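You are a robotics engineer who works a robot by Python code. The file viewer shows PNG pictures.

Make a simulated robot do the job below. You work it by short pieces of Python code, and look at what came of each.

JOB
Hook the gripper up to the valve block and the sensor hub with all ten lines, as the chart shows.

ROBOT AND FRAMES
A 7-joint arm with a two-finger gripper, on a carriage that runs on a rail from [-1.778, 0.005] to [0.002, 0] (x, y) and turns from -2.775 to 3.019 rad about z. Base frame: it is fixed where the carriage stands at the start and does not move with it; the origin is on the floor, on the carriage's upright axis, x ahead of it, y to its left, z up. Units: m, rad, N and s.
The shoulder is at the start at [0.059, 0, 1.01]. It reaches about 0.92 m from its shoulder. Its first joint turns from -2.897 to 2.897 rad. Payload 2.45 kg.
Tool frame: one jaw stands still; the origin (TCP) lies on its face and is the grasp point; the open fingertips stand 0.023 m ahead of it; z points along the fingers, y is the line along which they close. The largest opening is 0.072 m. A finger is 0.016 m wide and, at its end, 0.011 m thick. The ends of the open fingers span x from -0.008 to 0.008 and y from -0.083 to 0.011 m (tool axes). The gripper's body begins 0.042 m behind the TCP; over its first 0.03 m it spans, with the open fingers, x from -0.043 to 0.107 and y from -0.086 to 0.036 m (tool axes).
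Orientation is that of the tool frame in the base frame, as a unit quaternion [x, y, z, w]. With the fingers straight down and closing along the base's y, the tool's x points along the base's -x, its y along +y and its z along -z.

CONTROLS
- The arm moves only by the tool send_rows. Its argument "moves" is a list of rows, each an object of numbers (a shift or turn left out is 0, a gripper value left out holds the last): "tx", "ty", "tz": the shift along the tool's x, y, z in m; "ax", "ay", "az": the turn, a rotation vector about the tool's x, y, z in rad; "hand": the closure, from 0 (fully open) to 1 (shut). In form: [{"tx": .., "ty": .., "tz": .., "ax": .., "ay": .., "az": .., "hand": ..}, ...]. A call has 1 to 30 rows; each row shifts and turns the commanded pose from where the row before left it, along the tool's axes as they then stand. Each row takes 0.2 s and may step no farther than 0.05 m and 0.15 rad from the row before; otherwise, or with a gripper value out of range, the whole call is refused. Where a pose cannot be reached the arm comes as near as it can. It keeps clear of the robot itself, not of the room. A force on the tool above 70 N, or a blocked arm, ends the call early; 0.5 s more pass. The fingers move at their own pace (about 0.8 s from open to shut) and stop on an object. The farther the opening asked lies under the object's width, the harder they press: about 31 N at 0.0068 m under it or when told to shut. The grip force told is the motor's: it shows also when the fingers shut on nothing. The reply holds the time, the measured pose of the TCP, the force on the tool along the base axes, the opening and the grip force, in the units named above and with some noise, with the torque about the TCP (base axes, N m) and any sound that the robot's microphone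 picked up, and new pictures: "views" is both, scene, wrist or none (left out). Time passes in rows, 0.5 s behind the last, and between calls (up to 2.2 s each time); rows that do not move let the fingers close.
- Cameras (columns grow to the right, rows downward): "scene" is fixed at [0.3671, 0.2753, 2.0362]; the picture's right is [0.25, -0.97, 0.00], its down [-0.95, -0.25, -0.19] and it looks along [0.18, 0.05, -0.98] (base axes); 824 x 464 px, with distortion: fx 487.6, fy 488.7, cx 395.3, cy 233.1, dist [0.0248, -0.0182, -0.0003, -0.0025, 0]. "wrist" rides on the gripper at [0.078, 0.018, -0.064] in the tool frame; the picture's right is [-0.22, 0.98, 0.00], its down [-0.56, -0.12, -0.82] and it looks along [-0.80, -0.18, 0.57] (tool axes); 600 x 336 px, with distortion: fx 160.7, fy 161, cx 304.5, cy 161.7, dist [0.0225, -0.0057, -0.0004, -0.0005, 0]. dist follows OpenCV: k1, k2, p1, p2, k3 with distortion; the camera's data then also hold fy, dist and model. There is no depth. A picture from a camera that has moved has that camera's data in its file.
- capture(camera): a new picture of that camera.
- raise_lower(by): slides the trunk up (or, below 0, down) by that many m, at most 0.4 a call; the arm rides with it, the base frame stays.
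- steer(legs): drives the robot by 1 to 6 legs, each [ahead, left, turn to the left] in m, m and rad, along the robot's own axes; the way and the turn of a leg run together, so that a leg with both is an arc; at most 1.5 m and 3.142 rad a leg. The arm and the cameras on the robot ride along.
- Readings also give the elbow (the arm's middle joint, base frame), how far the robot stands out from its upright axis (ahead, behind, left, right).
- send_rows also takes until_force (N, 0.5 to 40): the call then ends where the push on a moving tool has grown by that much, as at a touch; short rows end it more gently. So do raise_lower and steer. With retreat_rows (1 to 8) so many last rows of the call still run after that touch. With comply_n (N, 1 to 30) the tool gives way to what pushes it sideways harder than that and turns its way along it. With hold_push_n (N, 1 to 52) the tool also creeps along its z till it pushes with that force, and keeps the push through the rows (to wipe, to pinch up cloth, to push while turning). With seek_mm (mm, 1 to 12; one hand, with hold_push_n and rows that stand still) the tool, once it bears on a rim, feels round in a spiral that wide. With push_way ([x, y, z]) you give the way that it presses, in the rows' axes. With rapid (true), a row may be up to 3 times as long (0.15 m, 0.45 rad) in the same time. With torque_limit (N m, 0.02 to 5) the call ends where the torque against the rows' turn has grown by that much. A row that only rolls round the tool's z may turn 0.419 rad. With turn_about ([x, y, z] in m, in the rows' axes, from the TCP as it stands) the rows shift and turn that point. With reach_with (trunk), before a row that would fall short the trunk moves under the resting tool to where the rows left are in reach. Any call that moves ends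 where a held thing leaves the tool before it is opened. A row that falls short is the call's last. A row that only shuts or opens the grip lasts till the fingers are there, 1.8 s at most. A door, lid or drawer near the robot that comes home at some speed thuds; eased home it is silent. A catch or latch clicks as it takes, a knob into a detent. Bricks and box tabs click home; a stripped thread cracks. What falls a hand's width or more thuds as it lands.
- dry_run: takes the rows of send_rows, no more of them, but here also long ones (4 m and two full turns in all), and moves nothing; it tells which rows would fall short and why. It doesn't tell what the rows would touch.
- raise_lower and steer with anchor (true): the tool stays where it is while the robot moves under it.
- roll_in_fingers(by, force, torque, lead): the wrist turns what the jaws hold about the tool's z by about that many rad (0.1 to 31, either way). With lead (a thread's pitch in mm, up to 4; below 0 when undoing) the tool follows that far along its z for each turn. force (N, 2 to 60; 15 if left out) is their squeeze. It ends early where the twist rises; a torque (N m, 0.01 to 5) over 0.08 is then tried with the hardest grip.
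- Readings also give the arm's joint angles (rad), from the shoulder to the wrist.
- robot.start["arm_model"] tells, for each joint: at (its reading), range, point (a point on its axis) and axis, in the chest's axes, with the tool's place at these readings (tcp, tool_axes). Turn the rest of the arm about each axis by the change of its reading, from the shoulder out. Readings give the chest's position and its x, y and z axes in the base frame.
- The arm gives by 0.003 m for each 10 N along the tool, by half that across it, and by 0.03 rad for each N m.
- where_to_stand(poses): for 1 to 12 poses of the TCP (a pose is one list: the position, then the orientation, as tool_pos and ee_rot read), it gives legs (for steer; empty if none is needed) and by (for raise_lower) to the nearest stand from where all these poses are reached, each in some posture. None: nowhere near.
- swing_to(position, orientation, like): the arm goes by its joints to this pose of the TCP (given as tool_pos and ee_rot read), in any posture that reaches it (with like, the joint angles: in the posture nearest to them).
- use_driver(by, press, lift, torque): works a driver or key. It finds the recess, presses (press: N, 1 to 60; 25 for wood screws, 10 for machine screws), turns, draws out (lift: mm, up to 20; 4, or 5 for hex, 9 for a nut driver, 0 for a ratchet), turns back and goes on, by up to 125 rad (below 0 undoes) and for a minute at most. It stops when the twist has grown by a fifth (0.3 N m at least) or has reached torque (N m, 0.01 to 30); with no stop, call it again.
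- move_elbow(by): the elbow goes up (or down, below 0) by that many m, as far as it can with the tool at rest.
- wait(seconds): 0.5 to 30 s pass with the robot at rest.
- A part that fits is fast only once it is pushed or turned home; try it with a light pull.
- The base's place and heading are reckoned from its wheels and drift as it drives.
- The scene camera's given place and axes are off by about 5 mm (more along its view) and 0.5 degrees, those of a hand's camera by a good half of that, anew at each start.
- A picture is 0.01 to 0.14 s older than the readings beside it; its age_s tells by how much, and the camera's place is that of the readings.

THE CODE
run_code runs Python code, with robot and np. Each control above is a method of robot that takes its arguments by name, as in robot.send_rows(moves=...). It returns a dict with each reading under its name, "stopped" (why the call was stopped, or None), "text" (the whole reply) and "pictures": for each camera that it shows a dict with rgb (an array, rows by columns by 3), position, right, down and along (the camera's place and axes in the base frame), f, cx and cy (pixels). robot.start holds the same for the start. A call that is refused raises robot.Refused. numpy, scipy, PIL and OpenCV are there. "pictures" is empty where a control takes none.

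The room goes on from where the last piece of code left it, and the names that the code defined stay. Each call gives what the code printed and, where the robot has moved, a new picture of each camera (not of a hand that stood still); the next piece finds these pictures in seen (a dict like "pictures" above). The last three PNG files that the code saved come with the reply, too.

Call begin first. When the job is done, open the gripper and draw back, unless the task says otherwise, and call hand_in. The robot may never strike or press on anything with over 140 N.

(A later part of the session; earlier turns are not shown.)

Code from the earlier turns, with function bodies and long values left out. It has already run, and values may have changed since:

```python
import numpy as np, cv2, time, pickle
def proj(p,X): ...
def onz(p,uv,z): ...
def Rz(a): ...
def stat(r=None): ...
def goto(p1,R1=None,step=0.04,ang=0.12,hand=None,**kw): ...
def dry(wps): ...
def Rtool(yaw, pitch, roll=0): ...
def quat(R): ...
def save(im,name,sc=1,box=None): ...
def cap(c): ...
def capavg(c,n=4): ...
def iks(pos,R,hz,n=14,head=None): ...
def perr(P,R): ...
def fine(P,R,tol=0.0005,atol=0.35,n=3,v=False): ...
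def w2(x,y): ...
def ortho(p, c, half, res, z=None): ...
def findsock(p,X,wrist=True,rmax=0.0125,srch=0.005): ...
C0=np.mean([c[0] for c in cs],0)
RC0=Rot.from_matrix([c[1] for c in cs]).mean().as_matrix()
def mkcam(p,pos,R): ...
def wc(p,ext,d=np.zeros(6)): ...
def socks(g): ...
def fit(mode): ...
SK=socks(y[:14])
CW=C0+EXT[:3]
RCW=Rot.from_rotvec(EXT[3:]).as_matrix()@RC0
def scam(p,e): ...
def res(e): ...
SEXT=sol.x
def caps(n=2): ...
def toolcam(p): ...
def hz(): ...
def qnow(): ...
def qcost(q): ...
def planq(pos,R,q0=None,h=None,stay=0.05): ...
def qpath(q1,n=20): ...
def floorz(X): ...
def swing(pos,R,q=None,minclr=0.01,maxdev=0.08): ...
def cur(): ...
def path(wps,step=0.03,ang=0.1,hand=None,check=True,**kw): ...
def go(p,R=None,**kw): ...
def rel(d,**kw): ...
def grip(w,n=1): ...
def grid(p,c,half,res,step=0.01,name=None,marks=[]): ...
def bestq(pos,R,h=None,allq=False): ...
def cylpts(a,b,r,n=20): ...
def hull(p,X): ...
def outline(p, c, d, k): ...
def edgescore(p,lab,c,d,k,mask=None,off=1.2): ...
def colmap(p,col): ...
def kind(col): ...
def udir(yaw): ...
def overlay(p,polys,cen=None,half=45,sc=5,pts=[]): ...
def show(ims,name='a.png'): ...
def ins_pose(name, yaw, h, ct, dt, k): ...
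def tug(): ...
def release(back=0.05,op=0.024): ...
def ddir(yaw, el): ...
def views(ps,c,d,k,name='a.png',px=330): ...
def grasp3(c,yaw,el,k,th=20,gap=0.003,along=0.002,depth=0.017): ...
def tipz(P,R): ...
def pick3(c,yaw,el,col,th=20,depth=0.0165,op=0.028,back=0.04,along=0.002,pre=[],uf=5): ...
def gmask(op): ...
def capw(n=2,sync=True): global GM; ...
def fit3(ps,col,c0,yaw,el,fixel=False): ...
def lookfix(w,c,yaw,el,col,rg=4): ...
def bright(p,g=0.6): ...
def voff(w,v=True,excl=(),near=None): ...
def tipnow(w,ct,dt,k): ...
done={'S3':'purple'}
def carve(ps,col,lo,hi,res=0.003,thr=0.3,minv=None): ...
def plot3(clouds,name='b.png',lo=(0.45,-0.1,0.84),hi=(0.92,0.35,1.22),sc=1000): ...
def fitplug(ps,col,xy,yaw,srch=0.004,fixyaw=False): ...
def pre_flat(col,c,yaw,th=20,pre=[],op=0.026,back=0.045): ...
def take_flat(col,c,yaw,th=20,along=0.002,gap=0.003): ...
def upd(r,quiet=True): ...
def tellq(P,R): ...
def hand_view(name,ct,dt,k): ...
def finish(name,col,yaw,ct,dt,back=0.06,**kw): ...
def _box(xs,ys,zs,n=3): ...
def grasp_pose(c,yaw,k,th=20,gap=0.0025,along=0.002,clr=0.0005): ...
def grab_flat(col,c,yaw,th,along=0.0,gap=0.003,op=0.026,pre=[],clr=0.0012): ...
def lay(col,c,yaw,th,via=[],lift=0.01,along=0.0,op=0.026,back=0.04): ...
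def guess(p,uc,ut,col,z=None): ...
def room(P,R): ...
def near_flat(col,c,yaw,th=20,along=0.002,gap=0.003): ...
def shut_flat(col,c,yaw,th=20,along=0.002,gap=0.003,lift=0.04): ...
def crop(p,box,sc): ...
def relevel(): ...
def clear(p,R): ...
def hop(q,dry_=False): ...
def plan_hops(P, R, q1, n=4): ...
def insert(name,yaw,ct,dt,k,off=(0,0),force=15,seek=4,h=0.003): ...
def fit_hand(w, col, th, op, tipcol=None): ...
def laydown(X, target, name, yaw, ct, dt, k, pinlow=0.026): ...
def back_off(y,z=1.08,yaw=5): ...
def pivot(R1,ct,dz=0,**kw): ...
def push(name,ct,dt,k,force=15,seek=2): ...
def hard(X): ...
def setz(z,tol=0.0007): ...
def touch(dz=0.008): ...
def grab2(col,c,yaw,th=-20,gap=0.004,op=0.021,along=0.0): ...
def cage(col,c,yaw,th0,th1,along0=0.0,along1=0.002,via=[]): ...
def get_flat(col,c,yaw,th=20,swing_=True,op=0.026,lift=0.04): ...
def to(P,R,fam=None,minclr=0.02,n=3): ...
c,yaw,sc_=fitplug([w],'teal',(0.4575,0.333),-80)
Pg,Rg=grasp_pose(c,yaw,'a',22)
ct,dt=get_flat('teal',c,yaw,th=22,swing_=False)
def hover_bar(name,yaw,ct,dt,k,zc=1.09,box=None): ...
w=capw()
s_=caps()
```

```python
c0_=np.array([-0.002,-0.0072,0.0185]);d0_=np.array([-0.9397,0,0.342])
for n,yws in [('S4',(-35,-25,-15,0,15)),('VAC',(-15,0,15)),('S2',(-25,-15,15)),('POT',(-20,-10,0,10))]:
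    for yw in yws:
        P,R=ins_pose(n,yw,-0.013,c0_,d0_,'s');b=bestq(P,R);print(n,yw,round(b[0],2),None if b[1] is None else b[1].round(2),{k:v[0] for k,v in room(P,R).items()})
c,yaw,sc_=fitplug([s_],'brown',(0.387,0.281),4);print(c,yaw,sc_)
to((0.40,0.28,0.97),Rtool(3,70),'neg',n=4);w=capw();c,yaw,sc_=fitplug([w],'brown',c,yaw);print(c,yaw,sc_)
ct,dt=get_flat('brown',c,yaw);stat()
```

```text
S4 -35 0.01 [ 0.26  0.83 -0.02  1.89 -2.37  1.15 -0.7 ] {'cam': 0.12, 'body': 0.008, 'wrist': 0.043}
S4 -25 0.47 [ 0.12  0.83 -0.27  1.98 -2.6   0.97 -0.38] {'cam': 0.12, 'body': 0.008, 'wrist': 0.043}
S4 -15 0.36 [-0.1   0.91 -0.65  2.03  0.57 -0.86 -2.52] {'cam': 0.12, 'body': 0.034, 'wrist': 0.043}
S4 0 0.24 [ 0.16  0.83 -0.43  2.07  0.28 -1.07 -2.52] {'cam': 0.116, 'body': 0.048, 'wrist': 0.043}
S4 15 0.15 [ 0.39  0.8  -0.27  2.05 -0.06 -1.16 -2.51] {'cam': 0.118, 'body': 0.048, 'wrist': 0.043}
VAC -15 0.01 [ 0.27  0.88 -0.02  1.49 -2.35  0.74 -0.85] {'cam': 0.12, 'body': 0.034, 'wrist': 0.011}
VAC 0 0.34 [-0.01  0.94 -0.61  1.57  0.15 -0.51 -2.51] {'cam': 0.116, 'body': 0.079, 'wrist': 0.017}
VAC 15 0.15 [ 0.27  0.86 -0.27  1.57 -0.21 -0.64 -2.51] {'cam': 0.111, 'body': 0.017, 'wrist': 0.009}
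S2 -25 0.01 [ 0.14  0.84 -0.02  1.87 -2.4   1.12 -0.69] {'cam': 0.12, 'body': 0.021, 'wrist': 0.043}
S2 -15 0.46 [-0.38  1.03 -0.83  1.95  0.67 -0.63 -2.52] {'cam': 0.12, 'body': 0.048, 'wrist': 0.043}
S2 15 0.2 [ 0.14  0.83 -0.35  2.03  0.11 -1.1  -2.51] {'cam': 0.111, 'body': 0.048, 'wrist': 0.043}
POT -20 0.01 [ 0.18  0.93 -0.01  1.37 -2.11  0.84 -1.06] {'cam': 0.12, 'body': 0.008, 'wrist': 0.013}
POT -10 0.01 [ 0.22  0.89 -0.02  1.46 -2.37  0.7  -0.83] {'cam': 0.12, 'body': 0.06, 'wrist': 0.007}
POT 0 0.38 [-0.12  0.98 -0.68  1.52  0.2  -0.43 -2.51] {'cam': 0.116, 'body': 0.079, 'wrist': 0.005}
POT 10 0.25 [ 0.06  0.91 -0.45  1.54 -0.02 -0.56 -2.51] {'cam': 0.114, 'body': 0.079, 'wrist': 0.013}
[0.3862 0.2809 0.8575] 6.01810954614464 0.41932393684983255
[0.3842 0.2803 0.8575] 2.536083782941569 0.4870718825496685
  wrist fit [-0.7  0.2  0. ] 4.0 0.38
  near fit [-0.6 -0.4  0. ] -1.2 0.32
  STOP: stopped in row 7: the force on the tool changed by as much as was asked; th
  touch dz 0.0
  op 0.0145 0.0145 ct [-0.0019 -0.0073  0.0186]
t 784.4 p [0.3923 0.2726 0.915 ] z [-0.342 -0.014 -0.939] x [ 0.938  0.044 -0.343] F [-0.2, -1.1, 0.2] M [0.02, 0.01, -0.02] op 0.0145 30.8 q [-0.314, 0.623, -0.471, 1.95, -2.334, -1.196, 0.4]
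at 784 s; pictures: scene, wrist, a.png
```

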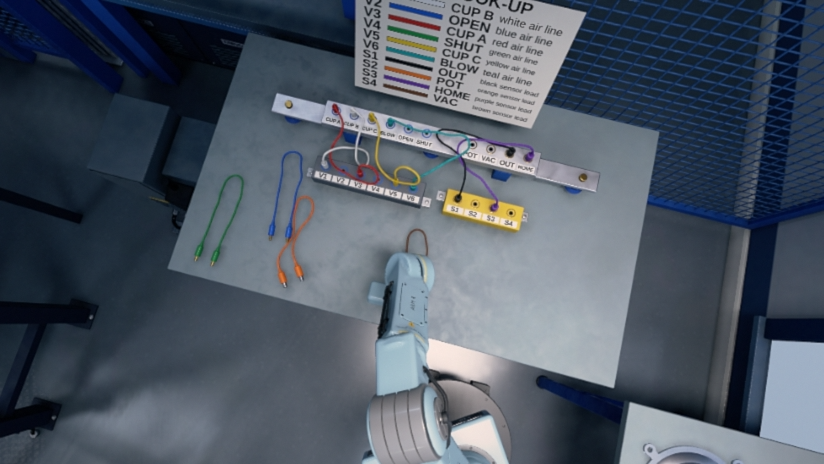

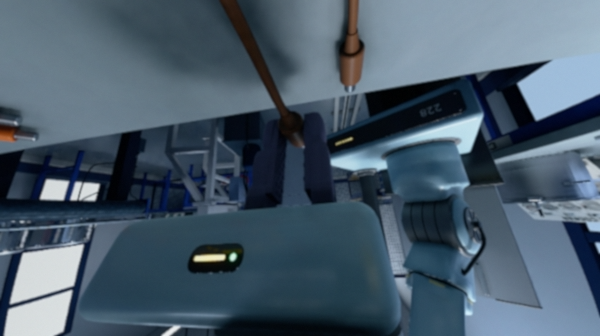

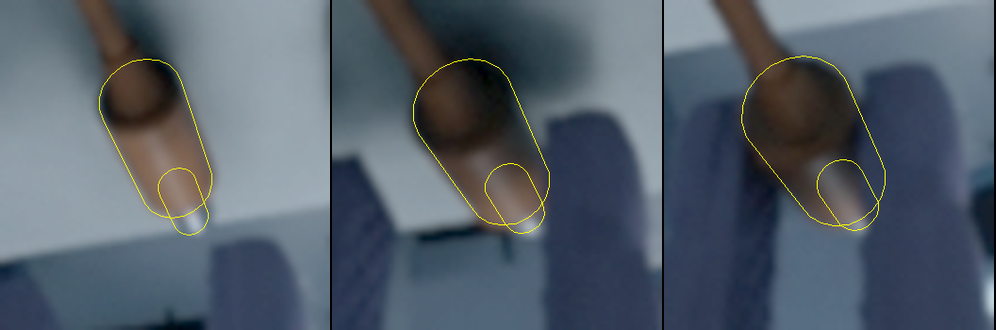

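```python
path([((0.46,0.22,0.99),Rtool(-5,95))],step=0.02);capw(1)
to((0.54,0.14,1.02),Rtool(-35,20),'pos',n=6);stat();s1=caps(1)
Ph,Rh=ins_pose('S4',-35,0.012,ct,dt,'s')
path([(Ph+[-0.06,0.03,0.01],Rh),(Ph,Rh)],step=0.012);upd(robot.wait(seconds=3));stat();w=capw(1);s_=caps(1)
show([crop(s1,(420,160,580,330),3),crop(s_,(420,160,580,330),3)]+views([toolcam(bright(w))],ct,dt,'s',None))
```

```text
t 796.0 p [0.5409 0.1399 1.018 ] z [ 0.77  -0.54  -0.341] x [ 0.281 -0.192  0.94 ] F [-0.7, 0.4, -0.5] M [0.02, -0.03, 0.0] op 0.0145 30.7 q [0.01, 0.485, -0.042, 2.176, -2.126, 1.234, -0.84]
t 804.4 p [0.6625 0.0791 0.9338] z [ 0.77  -0.54  -0.341] x [ 0.28  -0.195  0.94 ] F [-0.2, -0.3, -0.9] M [0.0, -0.01, -0.01] op 0.0145 30.6 q [0.199, 0.791, -0.108, 1.89, -2.297, 1.063, -0.695]
at 806 s; pictures: scene, wrist, a.png
```

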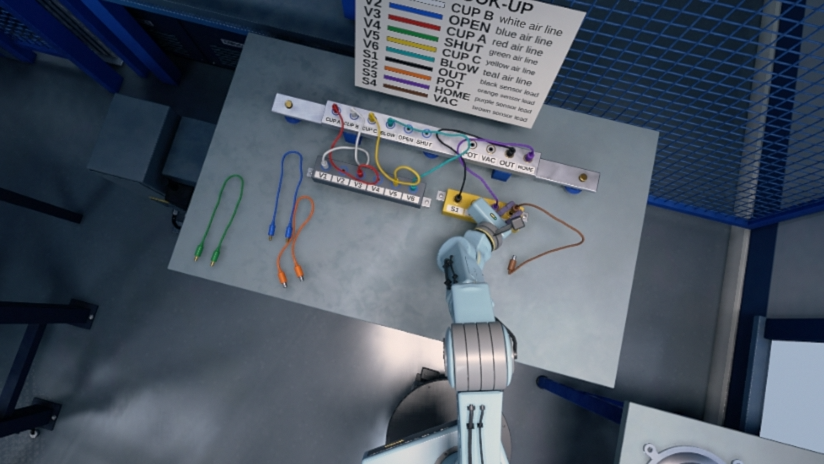

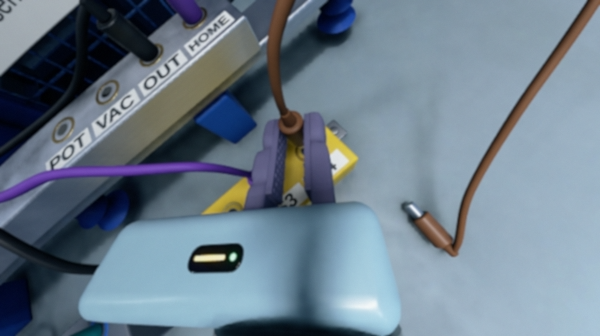

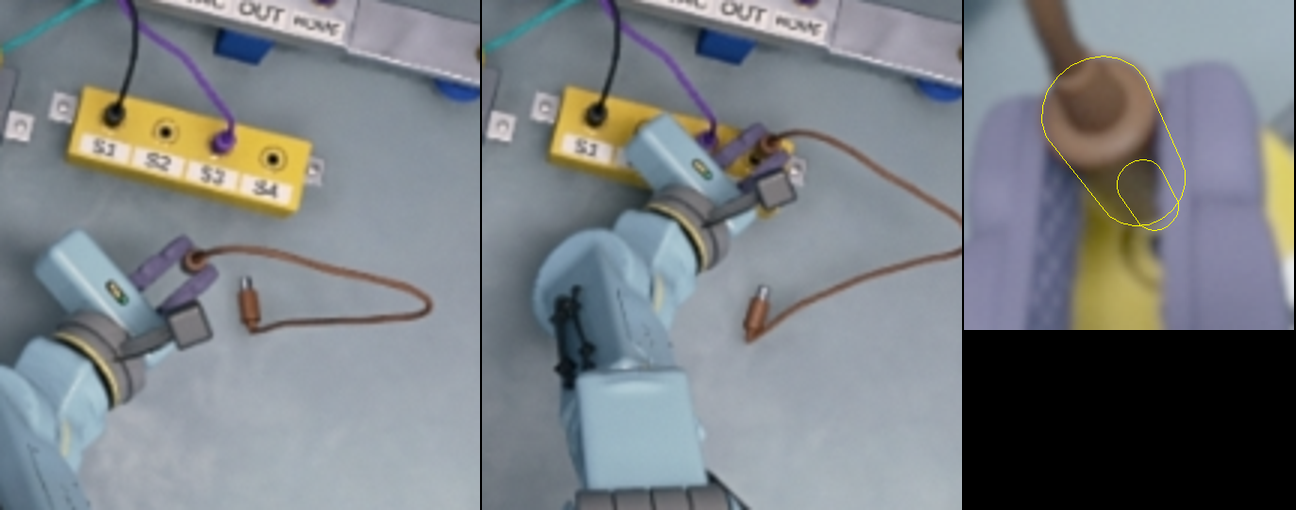

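```python
def finish(name,col,yaw,ct,dt,back=0.06,op=0.024,**kw):
    k=kind(col);ok,w,t1=insert(name,yaw,ct,dt,k,**kw)
    if ok and tug():
        release(back,op);done[name]=col;print('  DONE',name,col)
    else: print('  NOT SEATED')
    stat();return ok
go(*ins_pose('S4',-29,0.012,ct,dt,'s'));stat()
finish('S4','brown',-29,ct,dt,back=0.05,op=0.0205)
s_=caps();show([crop(s_,(420,160,600,330),3)])
```

```text
t 809.6 p [0.6592 0.0794 0.9342] z [ 0.824 -0.454 -0.339] x [ 0.295 -0.168  0.941] F [0.2, 0.2, -1.6] M [0.01, -0.01, -0.02] op 0.0145 30.8 q [0.222, 0.766, -0.106, 1.951, -2.463, 1.042, -0.595]
  seen: []
  err [1.2 0.  0.2] F [0.3, 0.5, 0.1]
  STOP: stopped in row 5: it sank and bears again, or is held from two sides; the c
  >> heard: snap
   ['mean force: [-0.42, 0.18, 6.27]', 'the tool went since the first touch: [-0.001, 0.0001, -0.0066]']
  pin from [-0.8 -0.3  3. ] to [ -0.5  -0.9 -12.9] lean 3.0
  STOP: stopped in row 5: the force on the tool changed by as much as was asked; th
  tug: rose 0.0 F [-0.5, -0.6, -2.1] held
  DONE S4 brown
t 822.5 p [0.6146 0.0974 0.923 ] z [ 0.84  -0.455 -0.296] x [ 0.249 -0.162  0.955] F [0.7, -0.6, 0.3] M [-0.02, 0.01, 0.0] op 0.0205 0.0 q [0.155, 0.763, -0.098, 2.089, -2.538, 1.213, -0.513]
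at 822 s; pictures: scene, wrist, a.png
```

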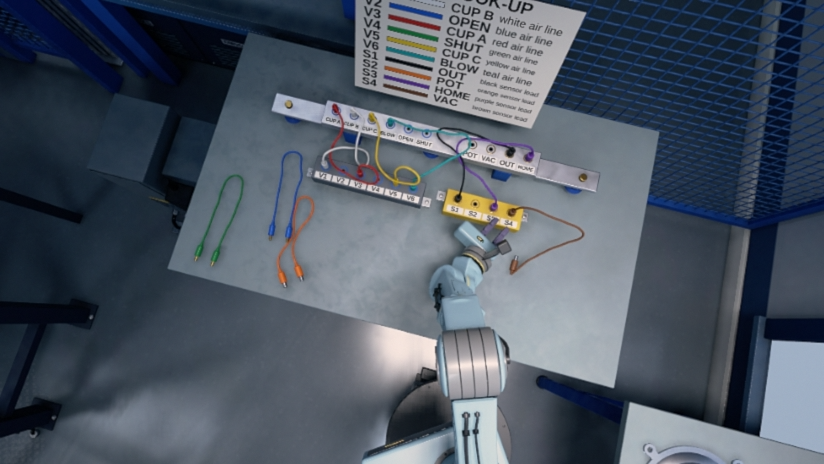

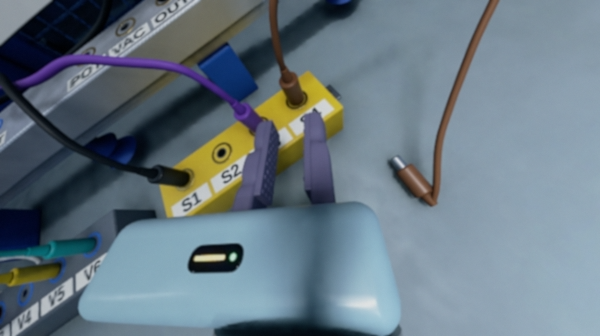

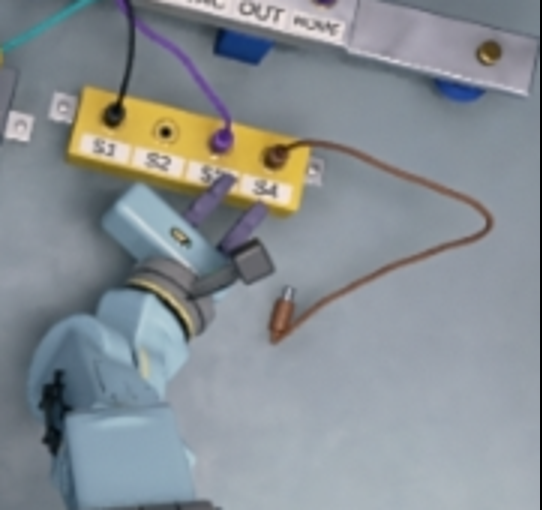

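```python
w1=capw()
path([((0.55,0.12,0.98),Rtool(-35,35))],step=0.02);w2b=capw()
P=np.array([0.57,0.07,0.99]);R=Rtool(-100,80);L=tellq(P,R)
to(P,R,n=3);w=capw();s_=caps();stat()
c,yaw=guess(w1,(414,181),(393,159),'brown');print(c,yaw)
c,yaw,el,sc_=fit3([w1,w2b,w],'brown',c,yaw,0);print(c,yaw,el,sc_)
views([w1,w2b,w],c,ddir(yaw,el),'s')
G=carve([w1,w2b,w],'brown',(0.52,-0.06,0.85),(0.63,0.06,0.95),res=0.002,thr=0.35);plot3({'brown':G},lo=(0.5,-0.06,0.84),hi=(0.66,0.08,0.96),sc=3000)
```

```text
0.01 [ 0.46  0.56  0.02  1.66 -0.53  1.16 -1.46] clr 0.105 [([0.56, 0.08, 0.98], [0.5, -0.6, -0.7]), ([0.55, 0.06, 0.98], [0.2, -0.6, -0.8]), ([0.56, 0.06, 0.98], [0.1, -0.4, -0.9])]
0.44 [-0.06  0.68 -0.77  1.66 -2.48 -1.19  1.86] clr 0.057 [([0.61, 0.15, 0.97], [0.7, -0.2, -0.7]), ([0.62, 0.16, 0.96], [0.6, 0.0, -0.8]), ([0.61, 0.13, 0.96], [0.3, 0.0, -1.0])]
t 828.3 p [0.5694 0.0693 0.9901] z [-0.034 -0.171 -0.985] x [-0.174 -0.969  0.174] F [-0.2, -0.6, 0.1] M [-0.05, 0.0, -0.01] op 0.0205 0.1 q [0.476, 0.562, 0.044, 1.653, -0.545, 1.168, -1.447]
[0.5604 0.0366 0.8575] 179.28091342372406
[0.5604 0.0364 0.8576] 174.90647185192822 8.762047537491972 0.4346178049842517
at 828 s; pictures: scene, wrist, a.png, b.png
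```

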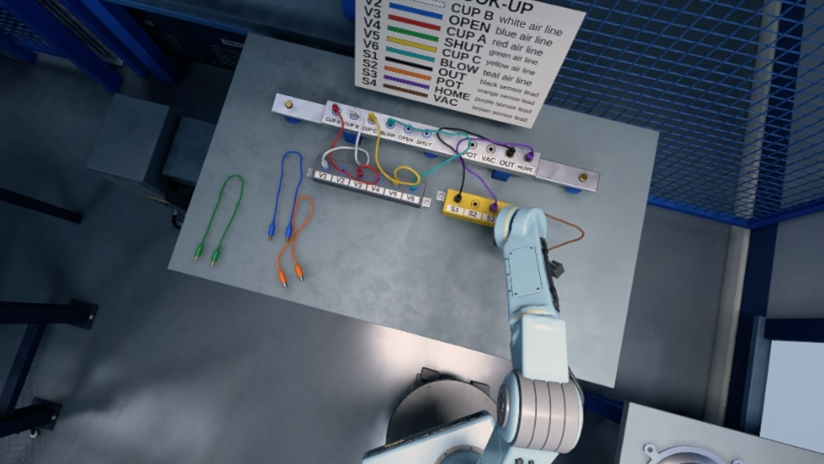

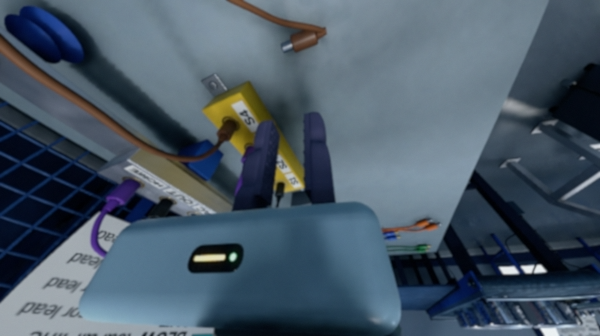

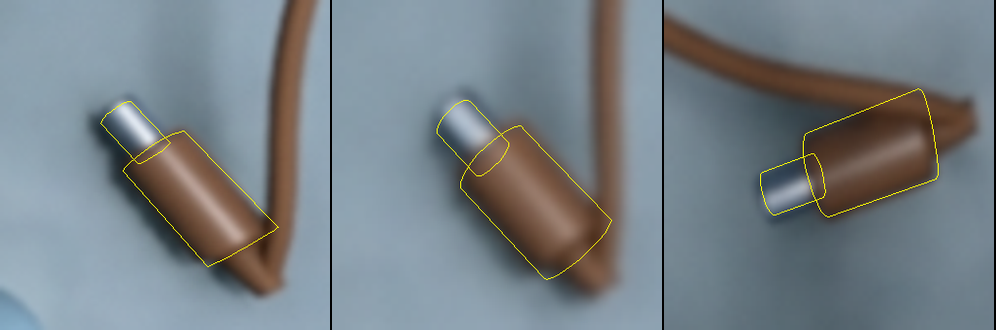

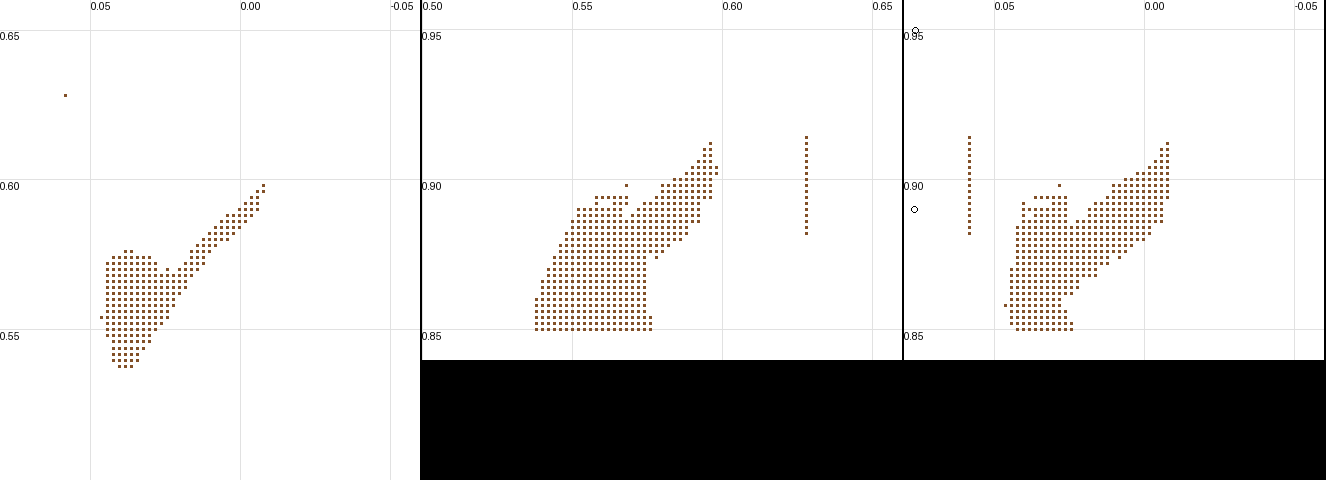

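```python
c=np.array([0.5604,0.0364,0.8575]);yaw=176
tail=c+udir(yaw)*0.0225
def pin_pose(tail,yaw,gap,z=0.8745):
    R=Rtool(yaw,90);g=tail-udir(yaw)*(0.035+0.0092);g[2]=z
    return g+R[:,1]*(0.004+gap),R
Pg,Rg=pin_pose(tail,yaw,0.003);print(Pg,room(Pg,Rg),room(*pin_pose(tail,270,0)))
path([((0.57,0.06,0.99),Rtool(215,90)),(Pg+[0,0,0.06],Rg)],hand=1-0.015/0.072);stat();w=capw();ims=views([bright(w)],c,ddir(yaw,0),'s',None)
go(Pg+[0,0,0.012],Rg,step=0.008,until_force=3);w=capw();ims+=views([bright(w)],c,ddir(yaw,0),'s',None);show(ims+[crop(bright(w),(200,20,400,170),2.2)])
```

```text
[0.5825 0.0419 0.8745] {'cam': (0.075, [0.494, 0.051, 0.925]), 'body': (0.067, [0.604, -0.046, 0.917]), 'wrist': (0.1, [0.538, 0.045, 0.95])} {'cam': (0.075, [0.531, -0.007, 0.925]), 'body': (0.067, [0.62, 0.11, 0.917]), 'wrist': (0.1, [0.534, 0.037, 0.95])}
t 831.9 p [0.5832 0.0428 0.9344] z [ 0.004 -0.002 -1.   ] x [-0.998  0.07  -0.004] F [-0.3, 0.5, 0.3] M [0.03, 0.0, 0.03] op 0.0146 0.1 q [0.386, 0.651, -0.25, 1.696, -0.047, 0.953, -0.333]
  STOP: stopped in row 6: the force on the tool changed by as much as was asked; th
at 835 s; pictures: scene, wrist, a.png
```

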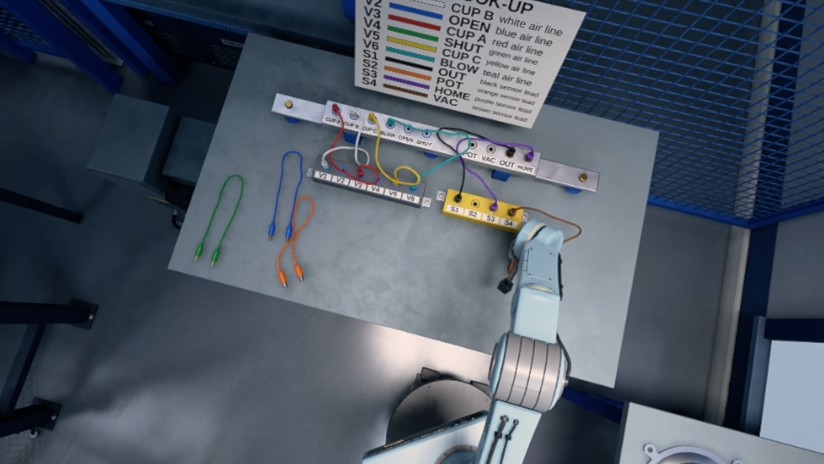

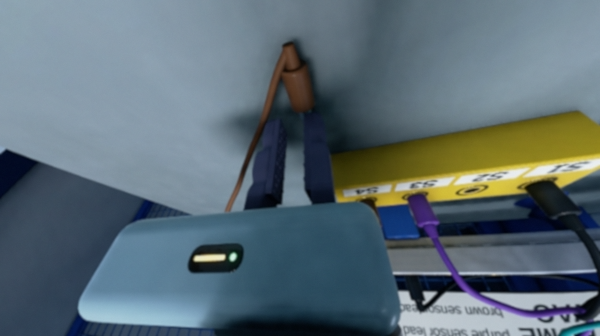

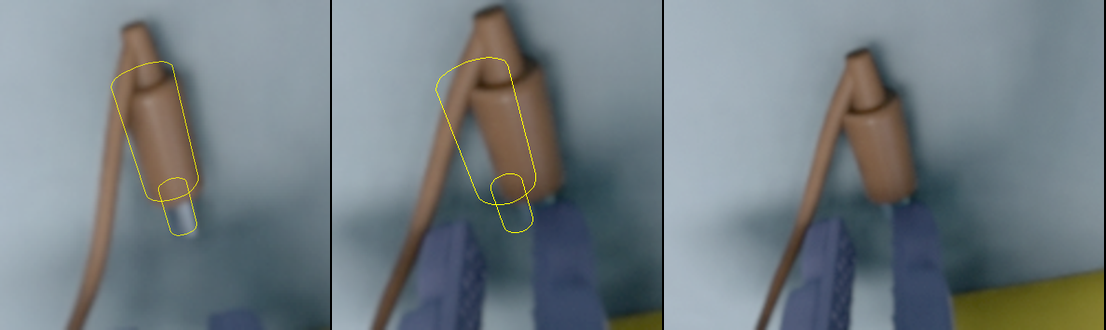

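```python
c,yaw,sc_=fitplug([w],'brown',c+Rg[:,1]*0.005,176);print(c,yaw,sc_,w['tp'])
tail=c+udir(yaw)*0.0225;Pg,Rg=pin_pose(tail,yaw,0.0045)
p,R=cur();path([(p+[0,0,0.004],R),(np.array([Pg[0],Pg[1],p[2]+0.004]),Rg)],hand=1-0.019/0.072);w=capw();ims=views([bright(w)],c,ddir(yaw,0),'s',None)
r=go(Pg,Rg,step=0.004,until_force=3);w=capw();print(w['tp']);ims+=views([bright(w)],c,ddir(yaw,0),'s',None);show(ims)
```

```text
[0.5618 0.0426 0.8575] 175.96228556387496 0.5313766571240092 [0.5823 0.0401 0.8882]
  STOP: stopped in row 4: the force on the tool changed by as much as was asked; th
[0.5844 0.0494 0.8851]
at 838 s; pictures: scene, wrist, a.png
```

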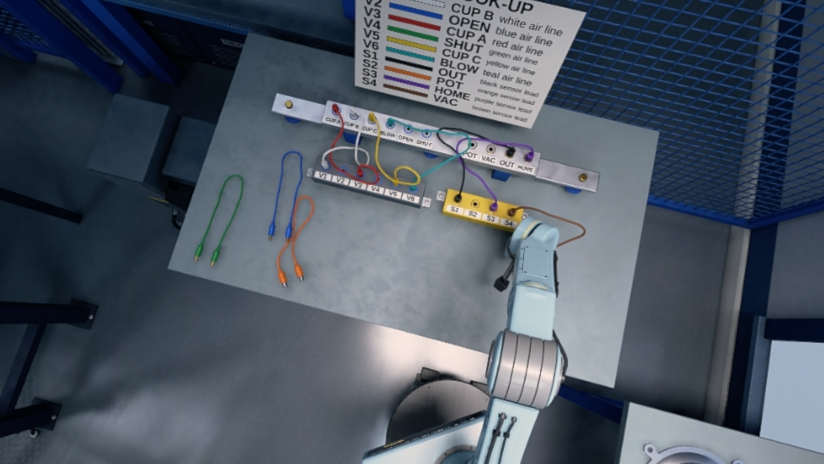

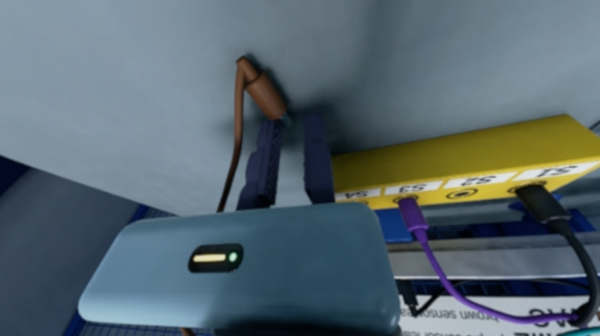

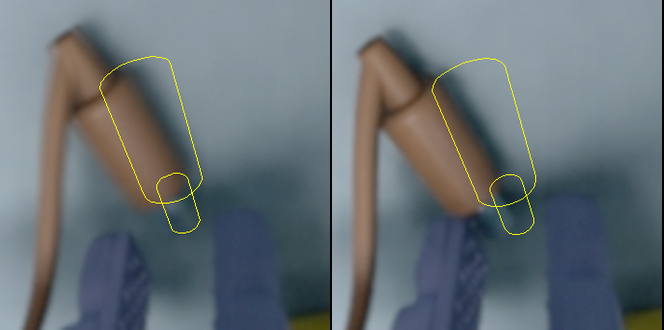

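```python
rel([0,0,0.005]);grip(0.034);upd(robot.wait(seconds=1));w=capw()
show([crop(bright(w),(180,20,380,170),3)])
print(onz(w,(250,80),0.8575))
```

```text
[0.5515 0.0258 0.8575]
at 840 s; pictures: scene, wrist, a.png
```

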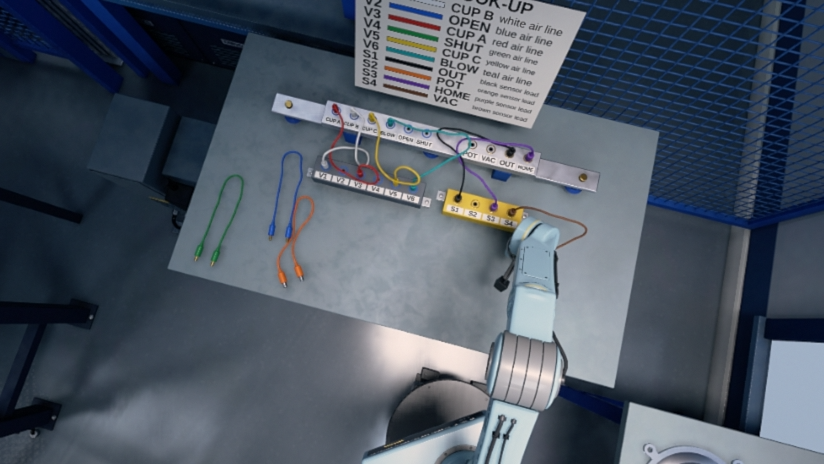

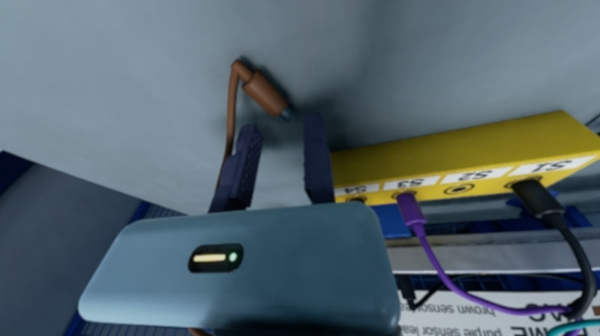

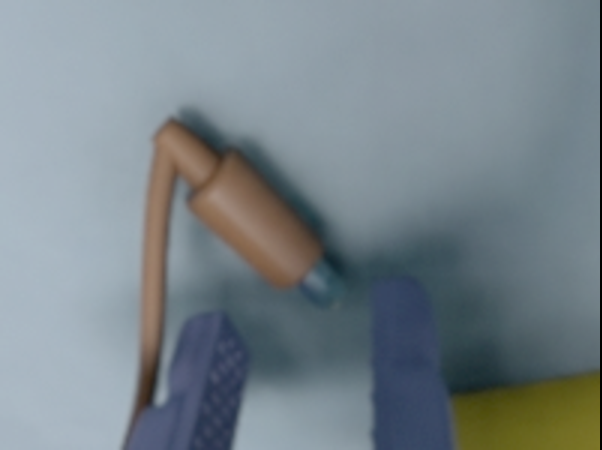

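```python
c,yaw=guess(w,(265,94),(289,117),'brown');c,yaw,sc_=fitplug([w],'brown',c,yaw);yaw%=360;print(c,yaw,sc_)
p,R=cur();go(np.array([p[0],p[1],0.876]),R,step=0.004,until_force=3);w=capw()
c,yaw,sc_=fitplug([w],'brown',c,yaw);yaw%=360;print(c,yaw,sc_,w['tp']);ims=views([bright(w)],c,ddir(yaw,0),'s',None)
tail=c+udir(yaw)*0.0225;Pg,Rg=pin_pose(tail,yaw,0.008,z=0.8755)
go(Pg,Rg,step=0.004,ang=0.06,until_force=3);w=capw();c,yaw,sc_=fitplug([w],'brown',c,yaw,srch=0.006);yaw%=360;print(c,yaw,sc_,w['tp']);ims+=views([bright(w)],c,ddir(yaw,0),'s',None);show(ims)
```

```text
[0.5624 0.03   0.8575] 199.87307946208153 0.6073834527283907
[0.5603 0.0353 0.8575] 199.6399495013727 0.6108797643333673 [0.584  0.05   0.8761]
[0.5629 0.0319 0.8575] 204.0368244715532 0.03469914581786497 [0.5775 0.0546 0.8753]
at 845 s; pictures: scene, wrist, a.png
```

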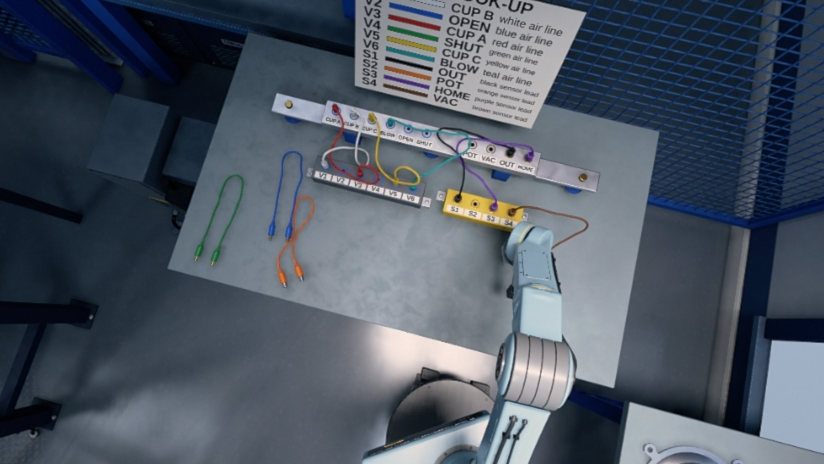

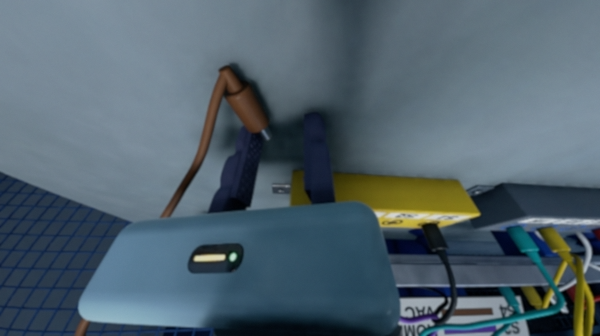

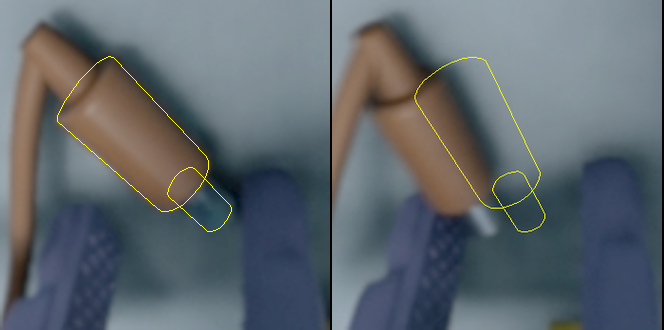

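```python
c,yaw=guess(w,(247,110),(267,137),'brown');c,yaw,sc_=fitplug([w],'brown',c,yaw);yaw%=360;print(c,yaw,sc_)
tail=c+udir(yaw)*0.0225;p,R=cur();wps=[]
for a in np.arange(10,71,10):
    H=Rz(np.radians(a));t0=np.array([tail[0],tail[1],p[2]]);wps.append((t0+H@(p-t0)+[-0.00015*a,0.0002*a,0],H@R))
print([room(*x)['body'] for x in wps[::3]])
path(wps,step=0.006,ang=0.08,until_force=4);w=capw();ims=[crop(bright(w),(180,20,380,170),2.5)];stat()
rel([0,0,0.07],step=0.012);upd(robot.wait(seconds=2));w=capw();ims.append(grid(w,(0.54,0.04,0.8575),0.06,0.0003,0.01));show(ims)
```

```text
[0.5663 0.022  0.8575] 199.06322891644643 0.4357295326234614
[(0.067, [0.526, 0.079, 0.917]), (0.067, [0.493, 0.068, 0.917]), (0.067, [0.472, 0.045, 0.917])]
t 849.3 p [0.5078 0.0712 0.8764] z [ 0.001  0.001 -1.   ] x [-0.011 -1.    -0.001] F [-0.4, -0.7, -0.3] M [0.0, -0.01, -0.01] op 0.0335 0.1 q [0.648, 0.618, 0.209, 2.007, -0.398, 0.623, -1.415]
at 853 s; pictures: scene, wrist, a.png
```

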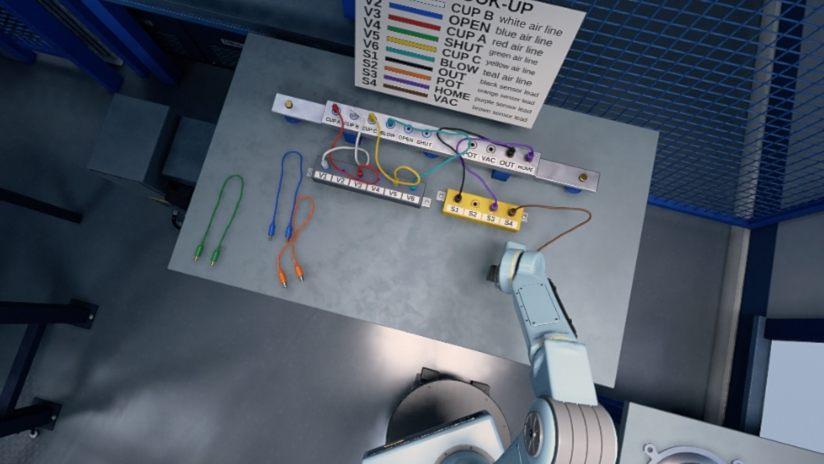

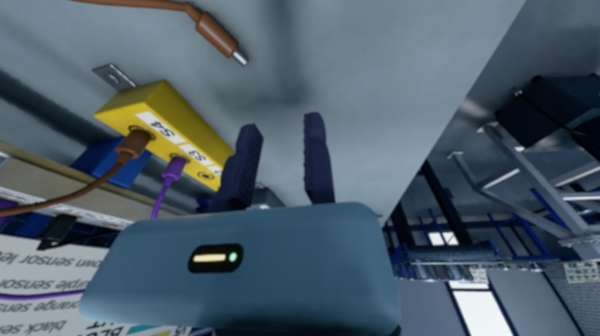

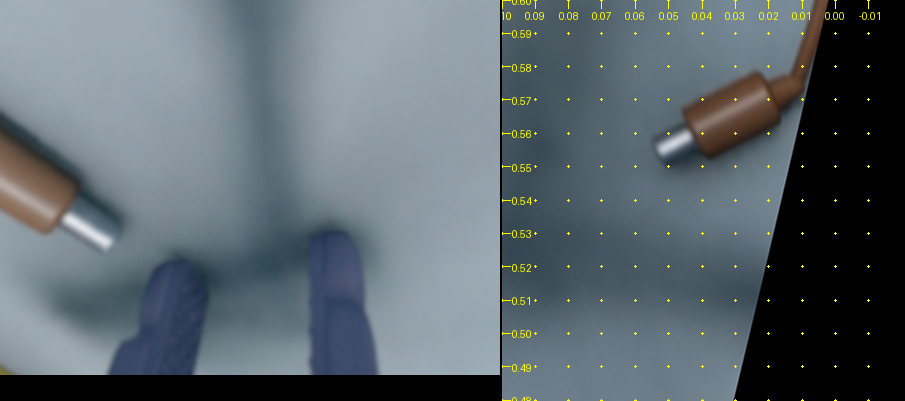

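```python
c,yaw,sc_=fitplug([w],'brown',(0.566,0.031),-66);print(c,yaw,sc_)
Pg,Rg=grasp_pose(c,yaw,'s',23);print(room(Pg,Rg),bestq(Pg,Rg,allq=True))
to(Pg+[0,0,0.09]-udir(yaw)*0.02,Rtool(yaw,100),n=2);stat()
ct,dt=get_flat('brown',c,yaw,th=23,swing_=False,op=0.028);stat()
```

```text
[0.5653 0.0312 0.8575] -63.129929302637166 0.5583712249994278
{'cam': (0.037, [0.604, -0.074, 0.887]), 'body': (0.045, [0.642, 0.048, 0.935]), 'wrist': (0.076, [0.593, -0.045, 0.926])} [(0.0019368283210911635, array([ 0.7137,  0.7849, -0.0035,  1.6752, -2.4316, -1.1256,  0.9846])), (0.18677127849461592, array([ 0.9346,  0.8113,  0.3321,  1.6752, -0.1637,  1.0636, -2.513 ]))]
t 855.6 p [0.5516 0.0355 0.9618] z [-0.077  0.157 -0.985] x [ 0.449 -0.877 -0.175] F [-0.8, 0.0, 0.3] M [-0.02, -0.01, -0.01] op 0.0335 0.0 q [0.674, 0.569, 0.072, 1.738, -0.147, 1.08, -2.464]
  wrist fit [ 0.9 -1.1  0. ] 6.9 0.46
  near fit [-0.2  0.1  0. ] 6.8 0.27
  STOP: stopped in row 4: the force on the tool changed by as much as was asked; th
  touch dz 0.9
  op 0.0144 0.0144 ct [-0.0018 -0.0072  0.0191]
t 863.2 p [0.5602 0.0196 0.9159] z [-0.174  0.349 -0.921] x [ 0.414 -0.822 -0.39 ] F [0.8, 0.0, -0.3] M [-0.02, 0.0, -0.01] op 0.0144 30.3 q [0.81, 0.721, 0.145, 1.662, -0.042, 1.183, -2.656]
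at 863 s; pictures: scene, wrist, a.png
```

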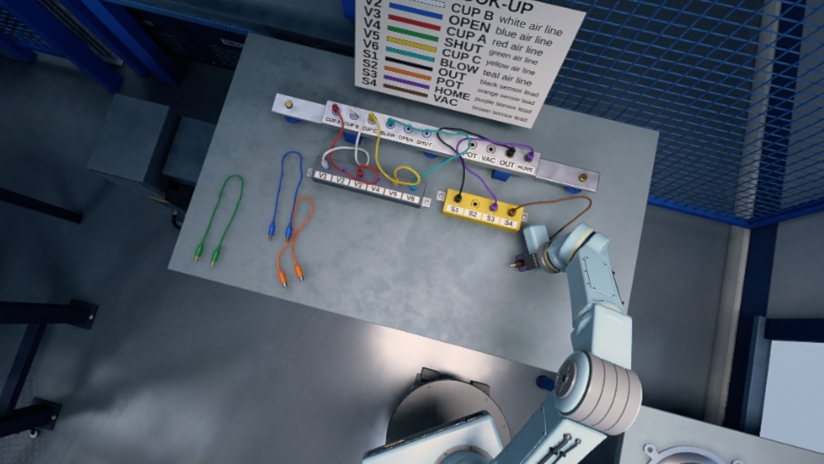

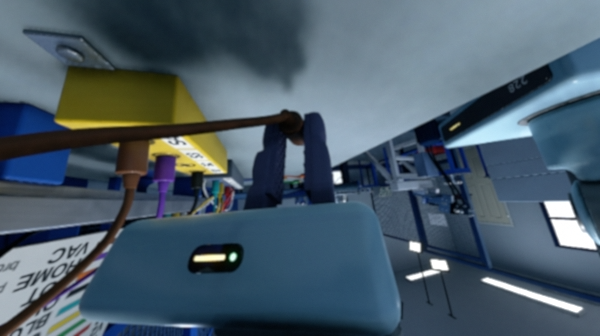

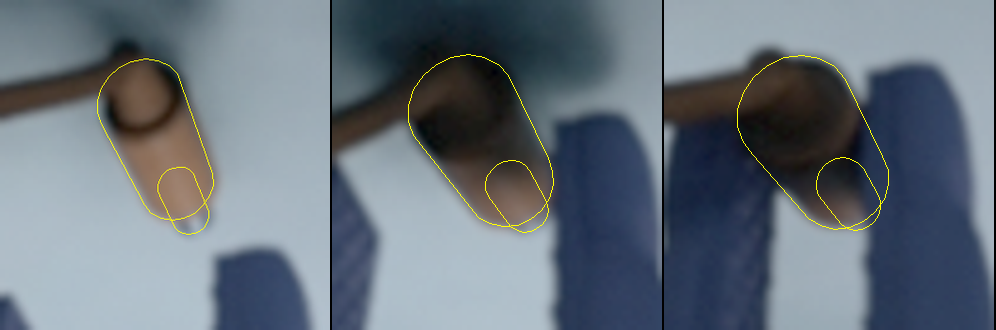

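```python
path([((0.55,0.05,1.0),Rtool(-60,85))],step=0.02);capw(1)
to((0.59,0.13,1.08),Rtool(-14,23),'pos',n=5);stat()
hover_bar('VAC',-12,ct,dt,'s',zc=1.11)
```

```text
t 871.8 p [0.5894 0.1301 1.0789] z [ 0.894 -0.226 -0.388] x [ 0.377 -0.093  0.922] F [0.7, 0.1, 0.6] M [0.0, 0.0, 0.03] op 0.0144 31.2 q [0.199, 0.339, -0.031, 2.131, -2.381, 0.778, -0.784]
[0.7798 0.1606 0.9986] {'cam': (0.12, [0.764, 0.15, 1.07]), 'body': (0.05, [0.765, 0.252, 1.0]), 'wrist': (0.024, [0.682, 0.208, 0.976])}
t 882.9 p [0.7804 0.1589 0.9977] z [ 0.901 -0.191 -0.389] x [ 0.38  -0.086  0.921] F [-0.4, -0.5, 1.1] M [0.0, -0.03, 0.01] op 0.0144 30.9 q [0.278, 0.822, -0.035, 1.48, -2.255, 0.586, -0.894]
at 883 s; pictures: scene, wrist, a.png
```

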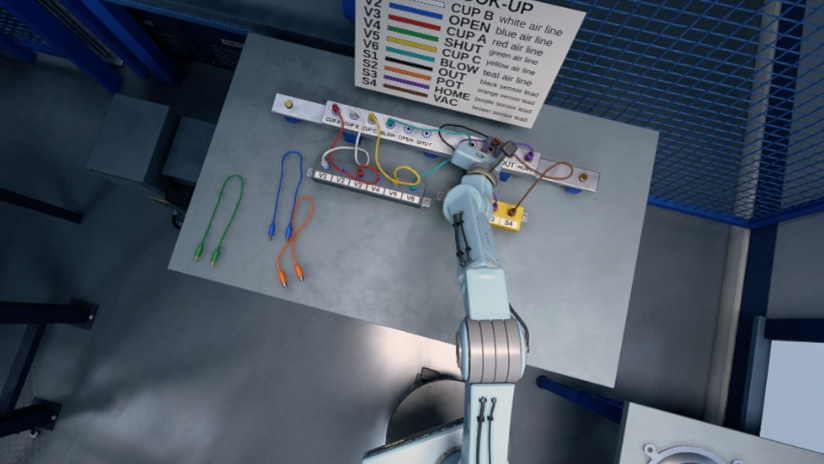

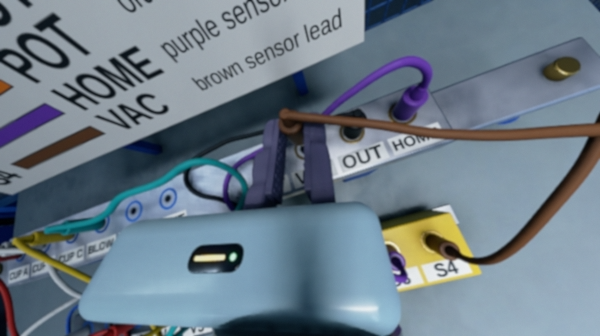

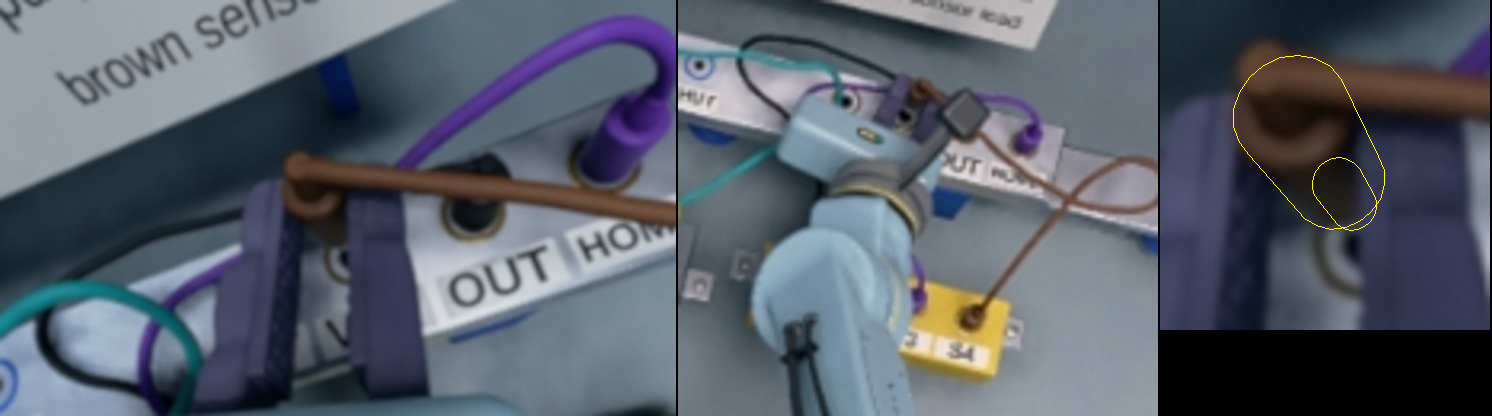

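```python
stat()
w=capw(); s=caps()
import inspect
print(done)
print(ct,dt)
```

```text
t 882.9 p [0.7804 0.1589 0.9977] z [ 0.901 -0.191 -0.389] x [ 0.38  -0.086  0.921] F [-0.4, -0.5, 1.1] M [0.0, -0.03, 0.01] op 0.0144 30.9 q [0.278, 0.822, -0.035, 1.48, -2.255, 0.586, -0.894]
{'S3': 'purple', 'HOME': 'purple', 'S1': 'black', 'OUT': 'black', 'V3': 'red', 'CUPA': 'red', 'V5': 'yellow', 'CUPC': 'yellow', 'V1': 'white', 'CUPB': 'white', 'V6': 'teal', 'BLOW': 'teal', 'S4': 'brown'}
[-0.0018 -0.0072  0.0191] [-0.9205 -0.      0.3907]
at 883 s; pictures: none, as the robot has not moved
```

```python
u=proj(s,SK['VAC']).astype(int)
show([crop(w,(170,50,430,210),2.6),crop(s,(u[0]-70,u[1]-35,u[0]+80,u[1]+95),3.2)]+views([toolcam(w)],ct,dt,'s',None))
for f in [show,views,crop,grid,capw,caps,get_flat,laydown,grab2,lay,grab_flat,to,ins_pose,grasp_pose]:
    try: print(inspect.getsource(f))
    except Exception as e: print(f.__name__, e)
```

```text
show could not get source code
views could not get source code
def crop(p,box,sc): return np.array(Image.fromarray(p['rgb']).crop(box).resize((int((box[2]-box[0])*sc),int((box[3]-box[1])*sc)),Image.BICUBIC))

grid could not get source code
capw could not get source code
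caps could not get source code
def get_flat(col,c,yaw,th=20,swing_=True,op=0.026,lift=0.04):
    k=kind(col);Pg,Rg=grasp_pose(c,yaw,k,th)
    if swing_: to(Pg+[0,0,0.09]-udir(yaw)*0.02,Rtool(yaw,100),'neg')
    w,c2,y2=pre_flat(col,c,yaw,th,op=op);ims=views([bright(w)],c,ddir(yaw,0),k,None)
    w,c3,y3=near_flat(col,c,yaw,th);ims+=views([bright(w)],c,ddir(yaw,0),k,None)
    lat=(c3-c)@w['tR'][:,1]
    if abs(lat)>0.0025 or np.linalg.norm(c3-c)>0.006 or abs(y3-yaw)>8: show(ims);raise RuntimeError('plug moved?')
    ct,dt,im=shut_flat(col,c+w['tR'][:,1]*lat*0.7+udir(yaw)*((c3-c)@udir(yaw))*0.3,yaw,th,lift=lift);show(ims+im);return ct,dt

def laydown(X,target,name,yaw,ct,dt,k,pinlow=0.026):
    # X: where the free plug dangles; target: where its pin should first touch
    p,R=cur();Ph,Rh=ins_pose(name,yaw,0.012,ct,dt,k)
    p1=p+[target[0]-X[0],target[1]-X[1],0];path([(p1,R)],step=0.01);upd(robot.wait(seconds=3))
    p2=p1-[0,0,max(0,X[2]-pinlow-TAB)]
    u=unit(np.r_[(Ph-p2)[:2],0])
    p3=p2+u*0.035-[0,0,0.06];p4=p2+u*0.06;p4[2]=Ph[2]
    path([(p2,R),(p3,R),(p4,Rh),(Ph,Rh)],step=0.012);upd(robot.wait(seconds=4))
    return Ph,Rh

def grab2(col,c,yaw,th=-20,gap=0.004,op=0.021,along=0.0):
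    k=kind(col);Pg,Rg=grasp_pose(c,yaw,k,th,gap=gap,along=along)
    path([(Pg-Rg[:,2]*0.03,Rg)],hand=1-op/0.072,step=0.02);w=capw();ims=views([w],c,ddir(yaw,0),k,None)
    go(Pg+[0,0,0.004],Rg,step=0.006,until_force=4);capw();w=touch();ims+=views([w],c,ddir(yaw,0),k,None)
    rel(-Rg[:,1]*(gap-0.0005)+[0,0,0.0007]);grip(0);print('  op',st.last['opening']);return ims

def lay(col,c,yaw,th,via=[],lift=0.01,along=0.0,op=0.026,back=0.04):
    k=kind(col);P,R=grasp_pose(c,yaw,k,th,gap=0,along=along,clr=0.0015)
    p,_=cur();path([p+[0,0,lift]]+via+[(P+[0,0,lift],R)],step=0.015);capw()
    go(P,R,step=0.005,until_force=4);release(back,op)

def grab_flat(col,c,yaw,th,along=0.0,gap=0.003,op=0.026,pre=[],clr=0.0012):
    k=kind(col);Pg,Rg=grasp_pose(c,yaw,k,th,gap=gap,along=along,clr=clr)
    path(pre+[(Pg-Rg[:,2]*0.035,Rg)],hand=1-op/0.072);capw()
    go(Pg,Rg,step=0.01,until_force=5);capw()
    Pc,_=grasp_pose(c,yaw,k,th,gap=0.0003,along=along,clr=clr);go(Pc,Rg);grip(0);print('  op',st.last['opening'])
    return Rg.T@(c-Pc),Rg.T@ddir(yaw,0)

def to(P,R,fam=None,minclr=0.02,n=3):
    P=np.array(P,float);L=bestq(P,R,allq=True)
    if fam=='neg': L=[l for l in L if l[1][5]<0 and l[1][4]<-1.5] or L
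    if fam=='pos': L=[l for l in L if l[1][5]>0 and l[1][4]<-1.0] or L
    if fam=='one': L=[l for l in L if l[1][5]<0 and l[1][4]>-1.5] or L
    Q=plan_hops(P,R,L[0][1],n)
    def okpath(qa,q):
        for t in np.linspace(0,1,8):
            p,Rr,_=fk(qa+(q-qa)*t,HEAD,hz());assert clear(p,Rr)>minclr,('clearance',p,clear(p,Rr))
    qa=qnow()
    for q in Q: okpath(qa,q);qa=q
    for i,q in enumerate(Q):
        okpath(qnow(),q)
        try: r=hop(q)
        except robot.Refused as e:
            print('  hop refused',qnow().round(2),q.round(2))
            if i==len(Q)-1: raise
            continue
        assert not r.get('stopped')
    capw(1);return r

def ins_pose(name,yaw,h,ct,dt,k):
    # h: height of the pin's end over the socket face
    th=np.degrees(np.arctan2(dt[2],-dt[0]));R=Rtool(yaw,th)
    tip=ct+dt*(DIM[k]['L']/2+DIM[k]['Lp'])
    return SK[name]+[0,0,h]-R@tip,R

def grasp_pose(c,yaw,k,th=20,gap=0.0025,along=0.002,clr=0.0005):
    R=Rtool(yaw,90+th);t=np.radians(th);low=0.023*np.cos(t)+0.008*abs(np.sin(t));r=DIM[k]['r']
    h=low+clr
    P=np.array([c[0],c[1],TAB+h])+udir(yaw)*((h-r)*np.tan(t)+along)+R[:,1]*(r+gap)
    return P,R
at 883 s; pictures: a.png
```

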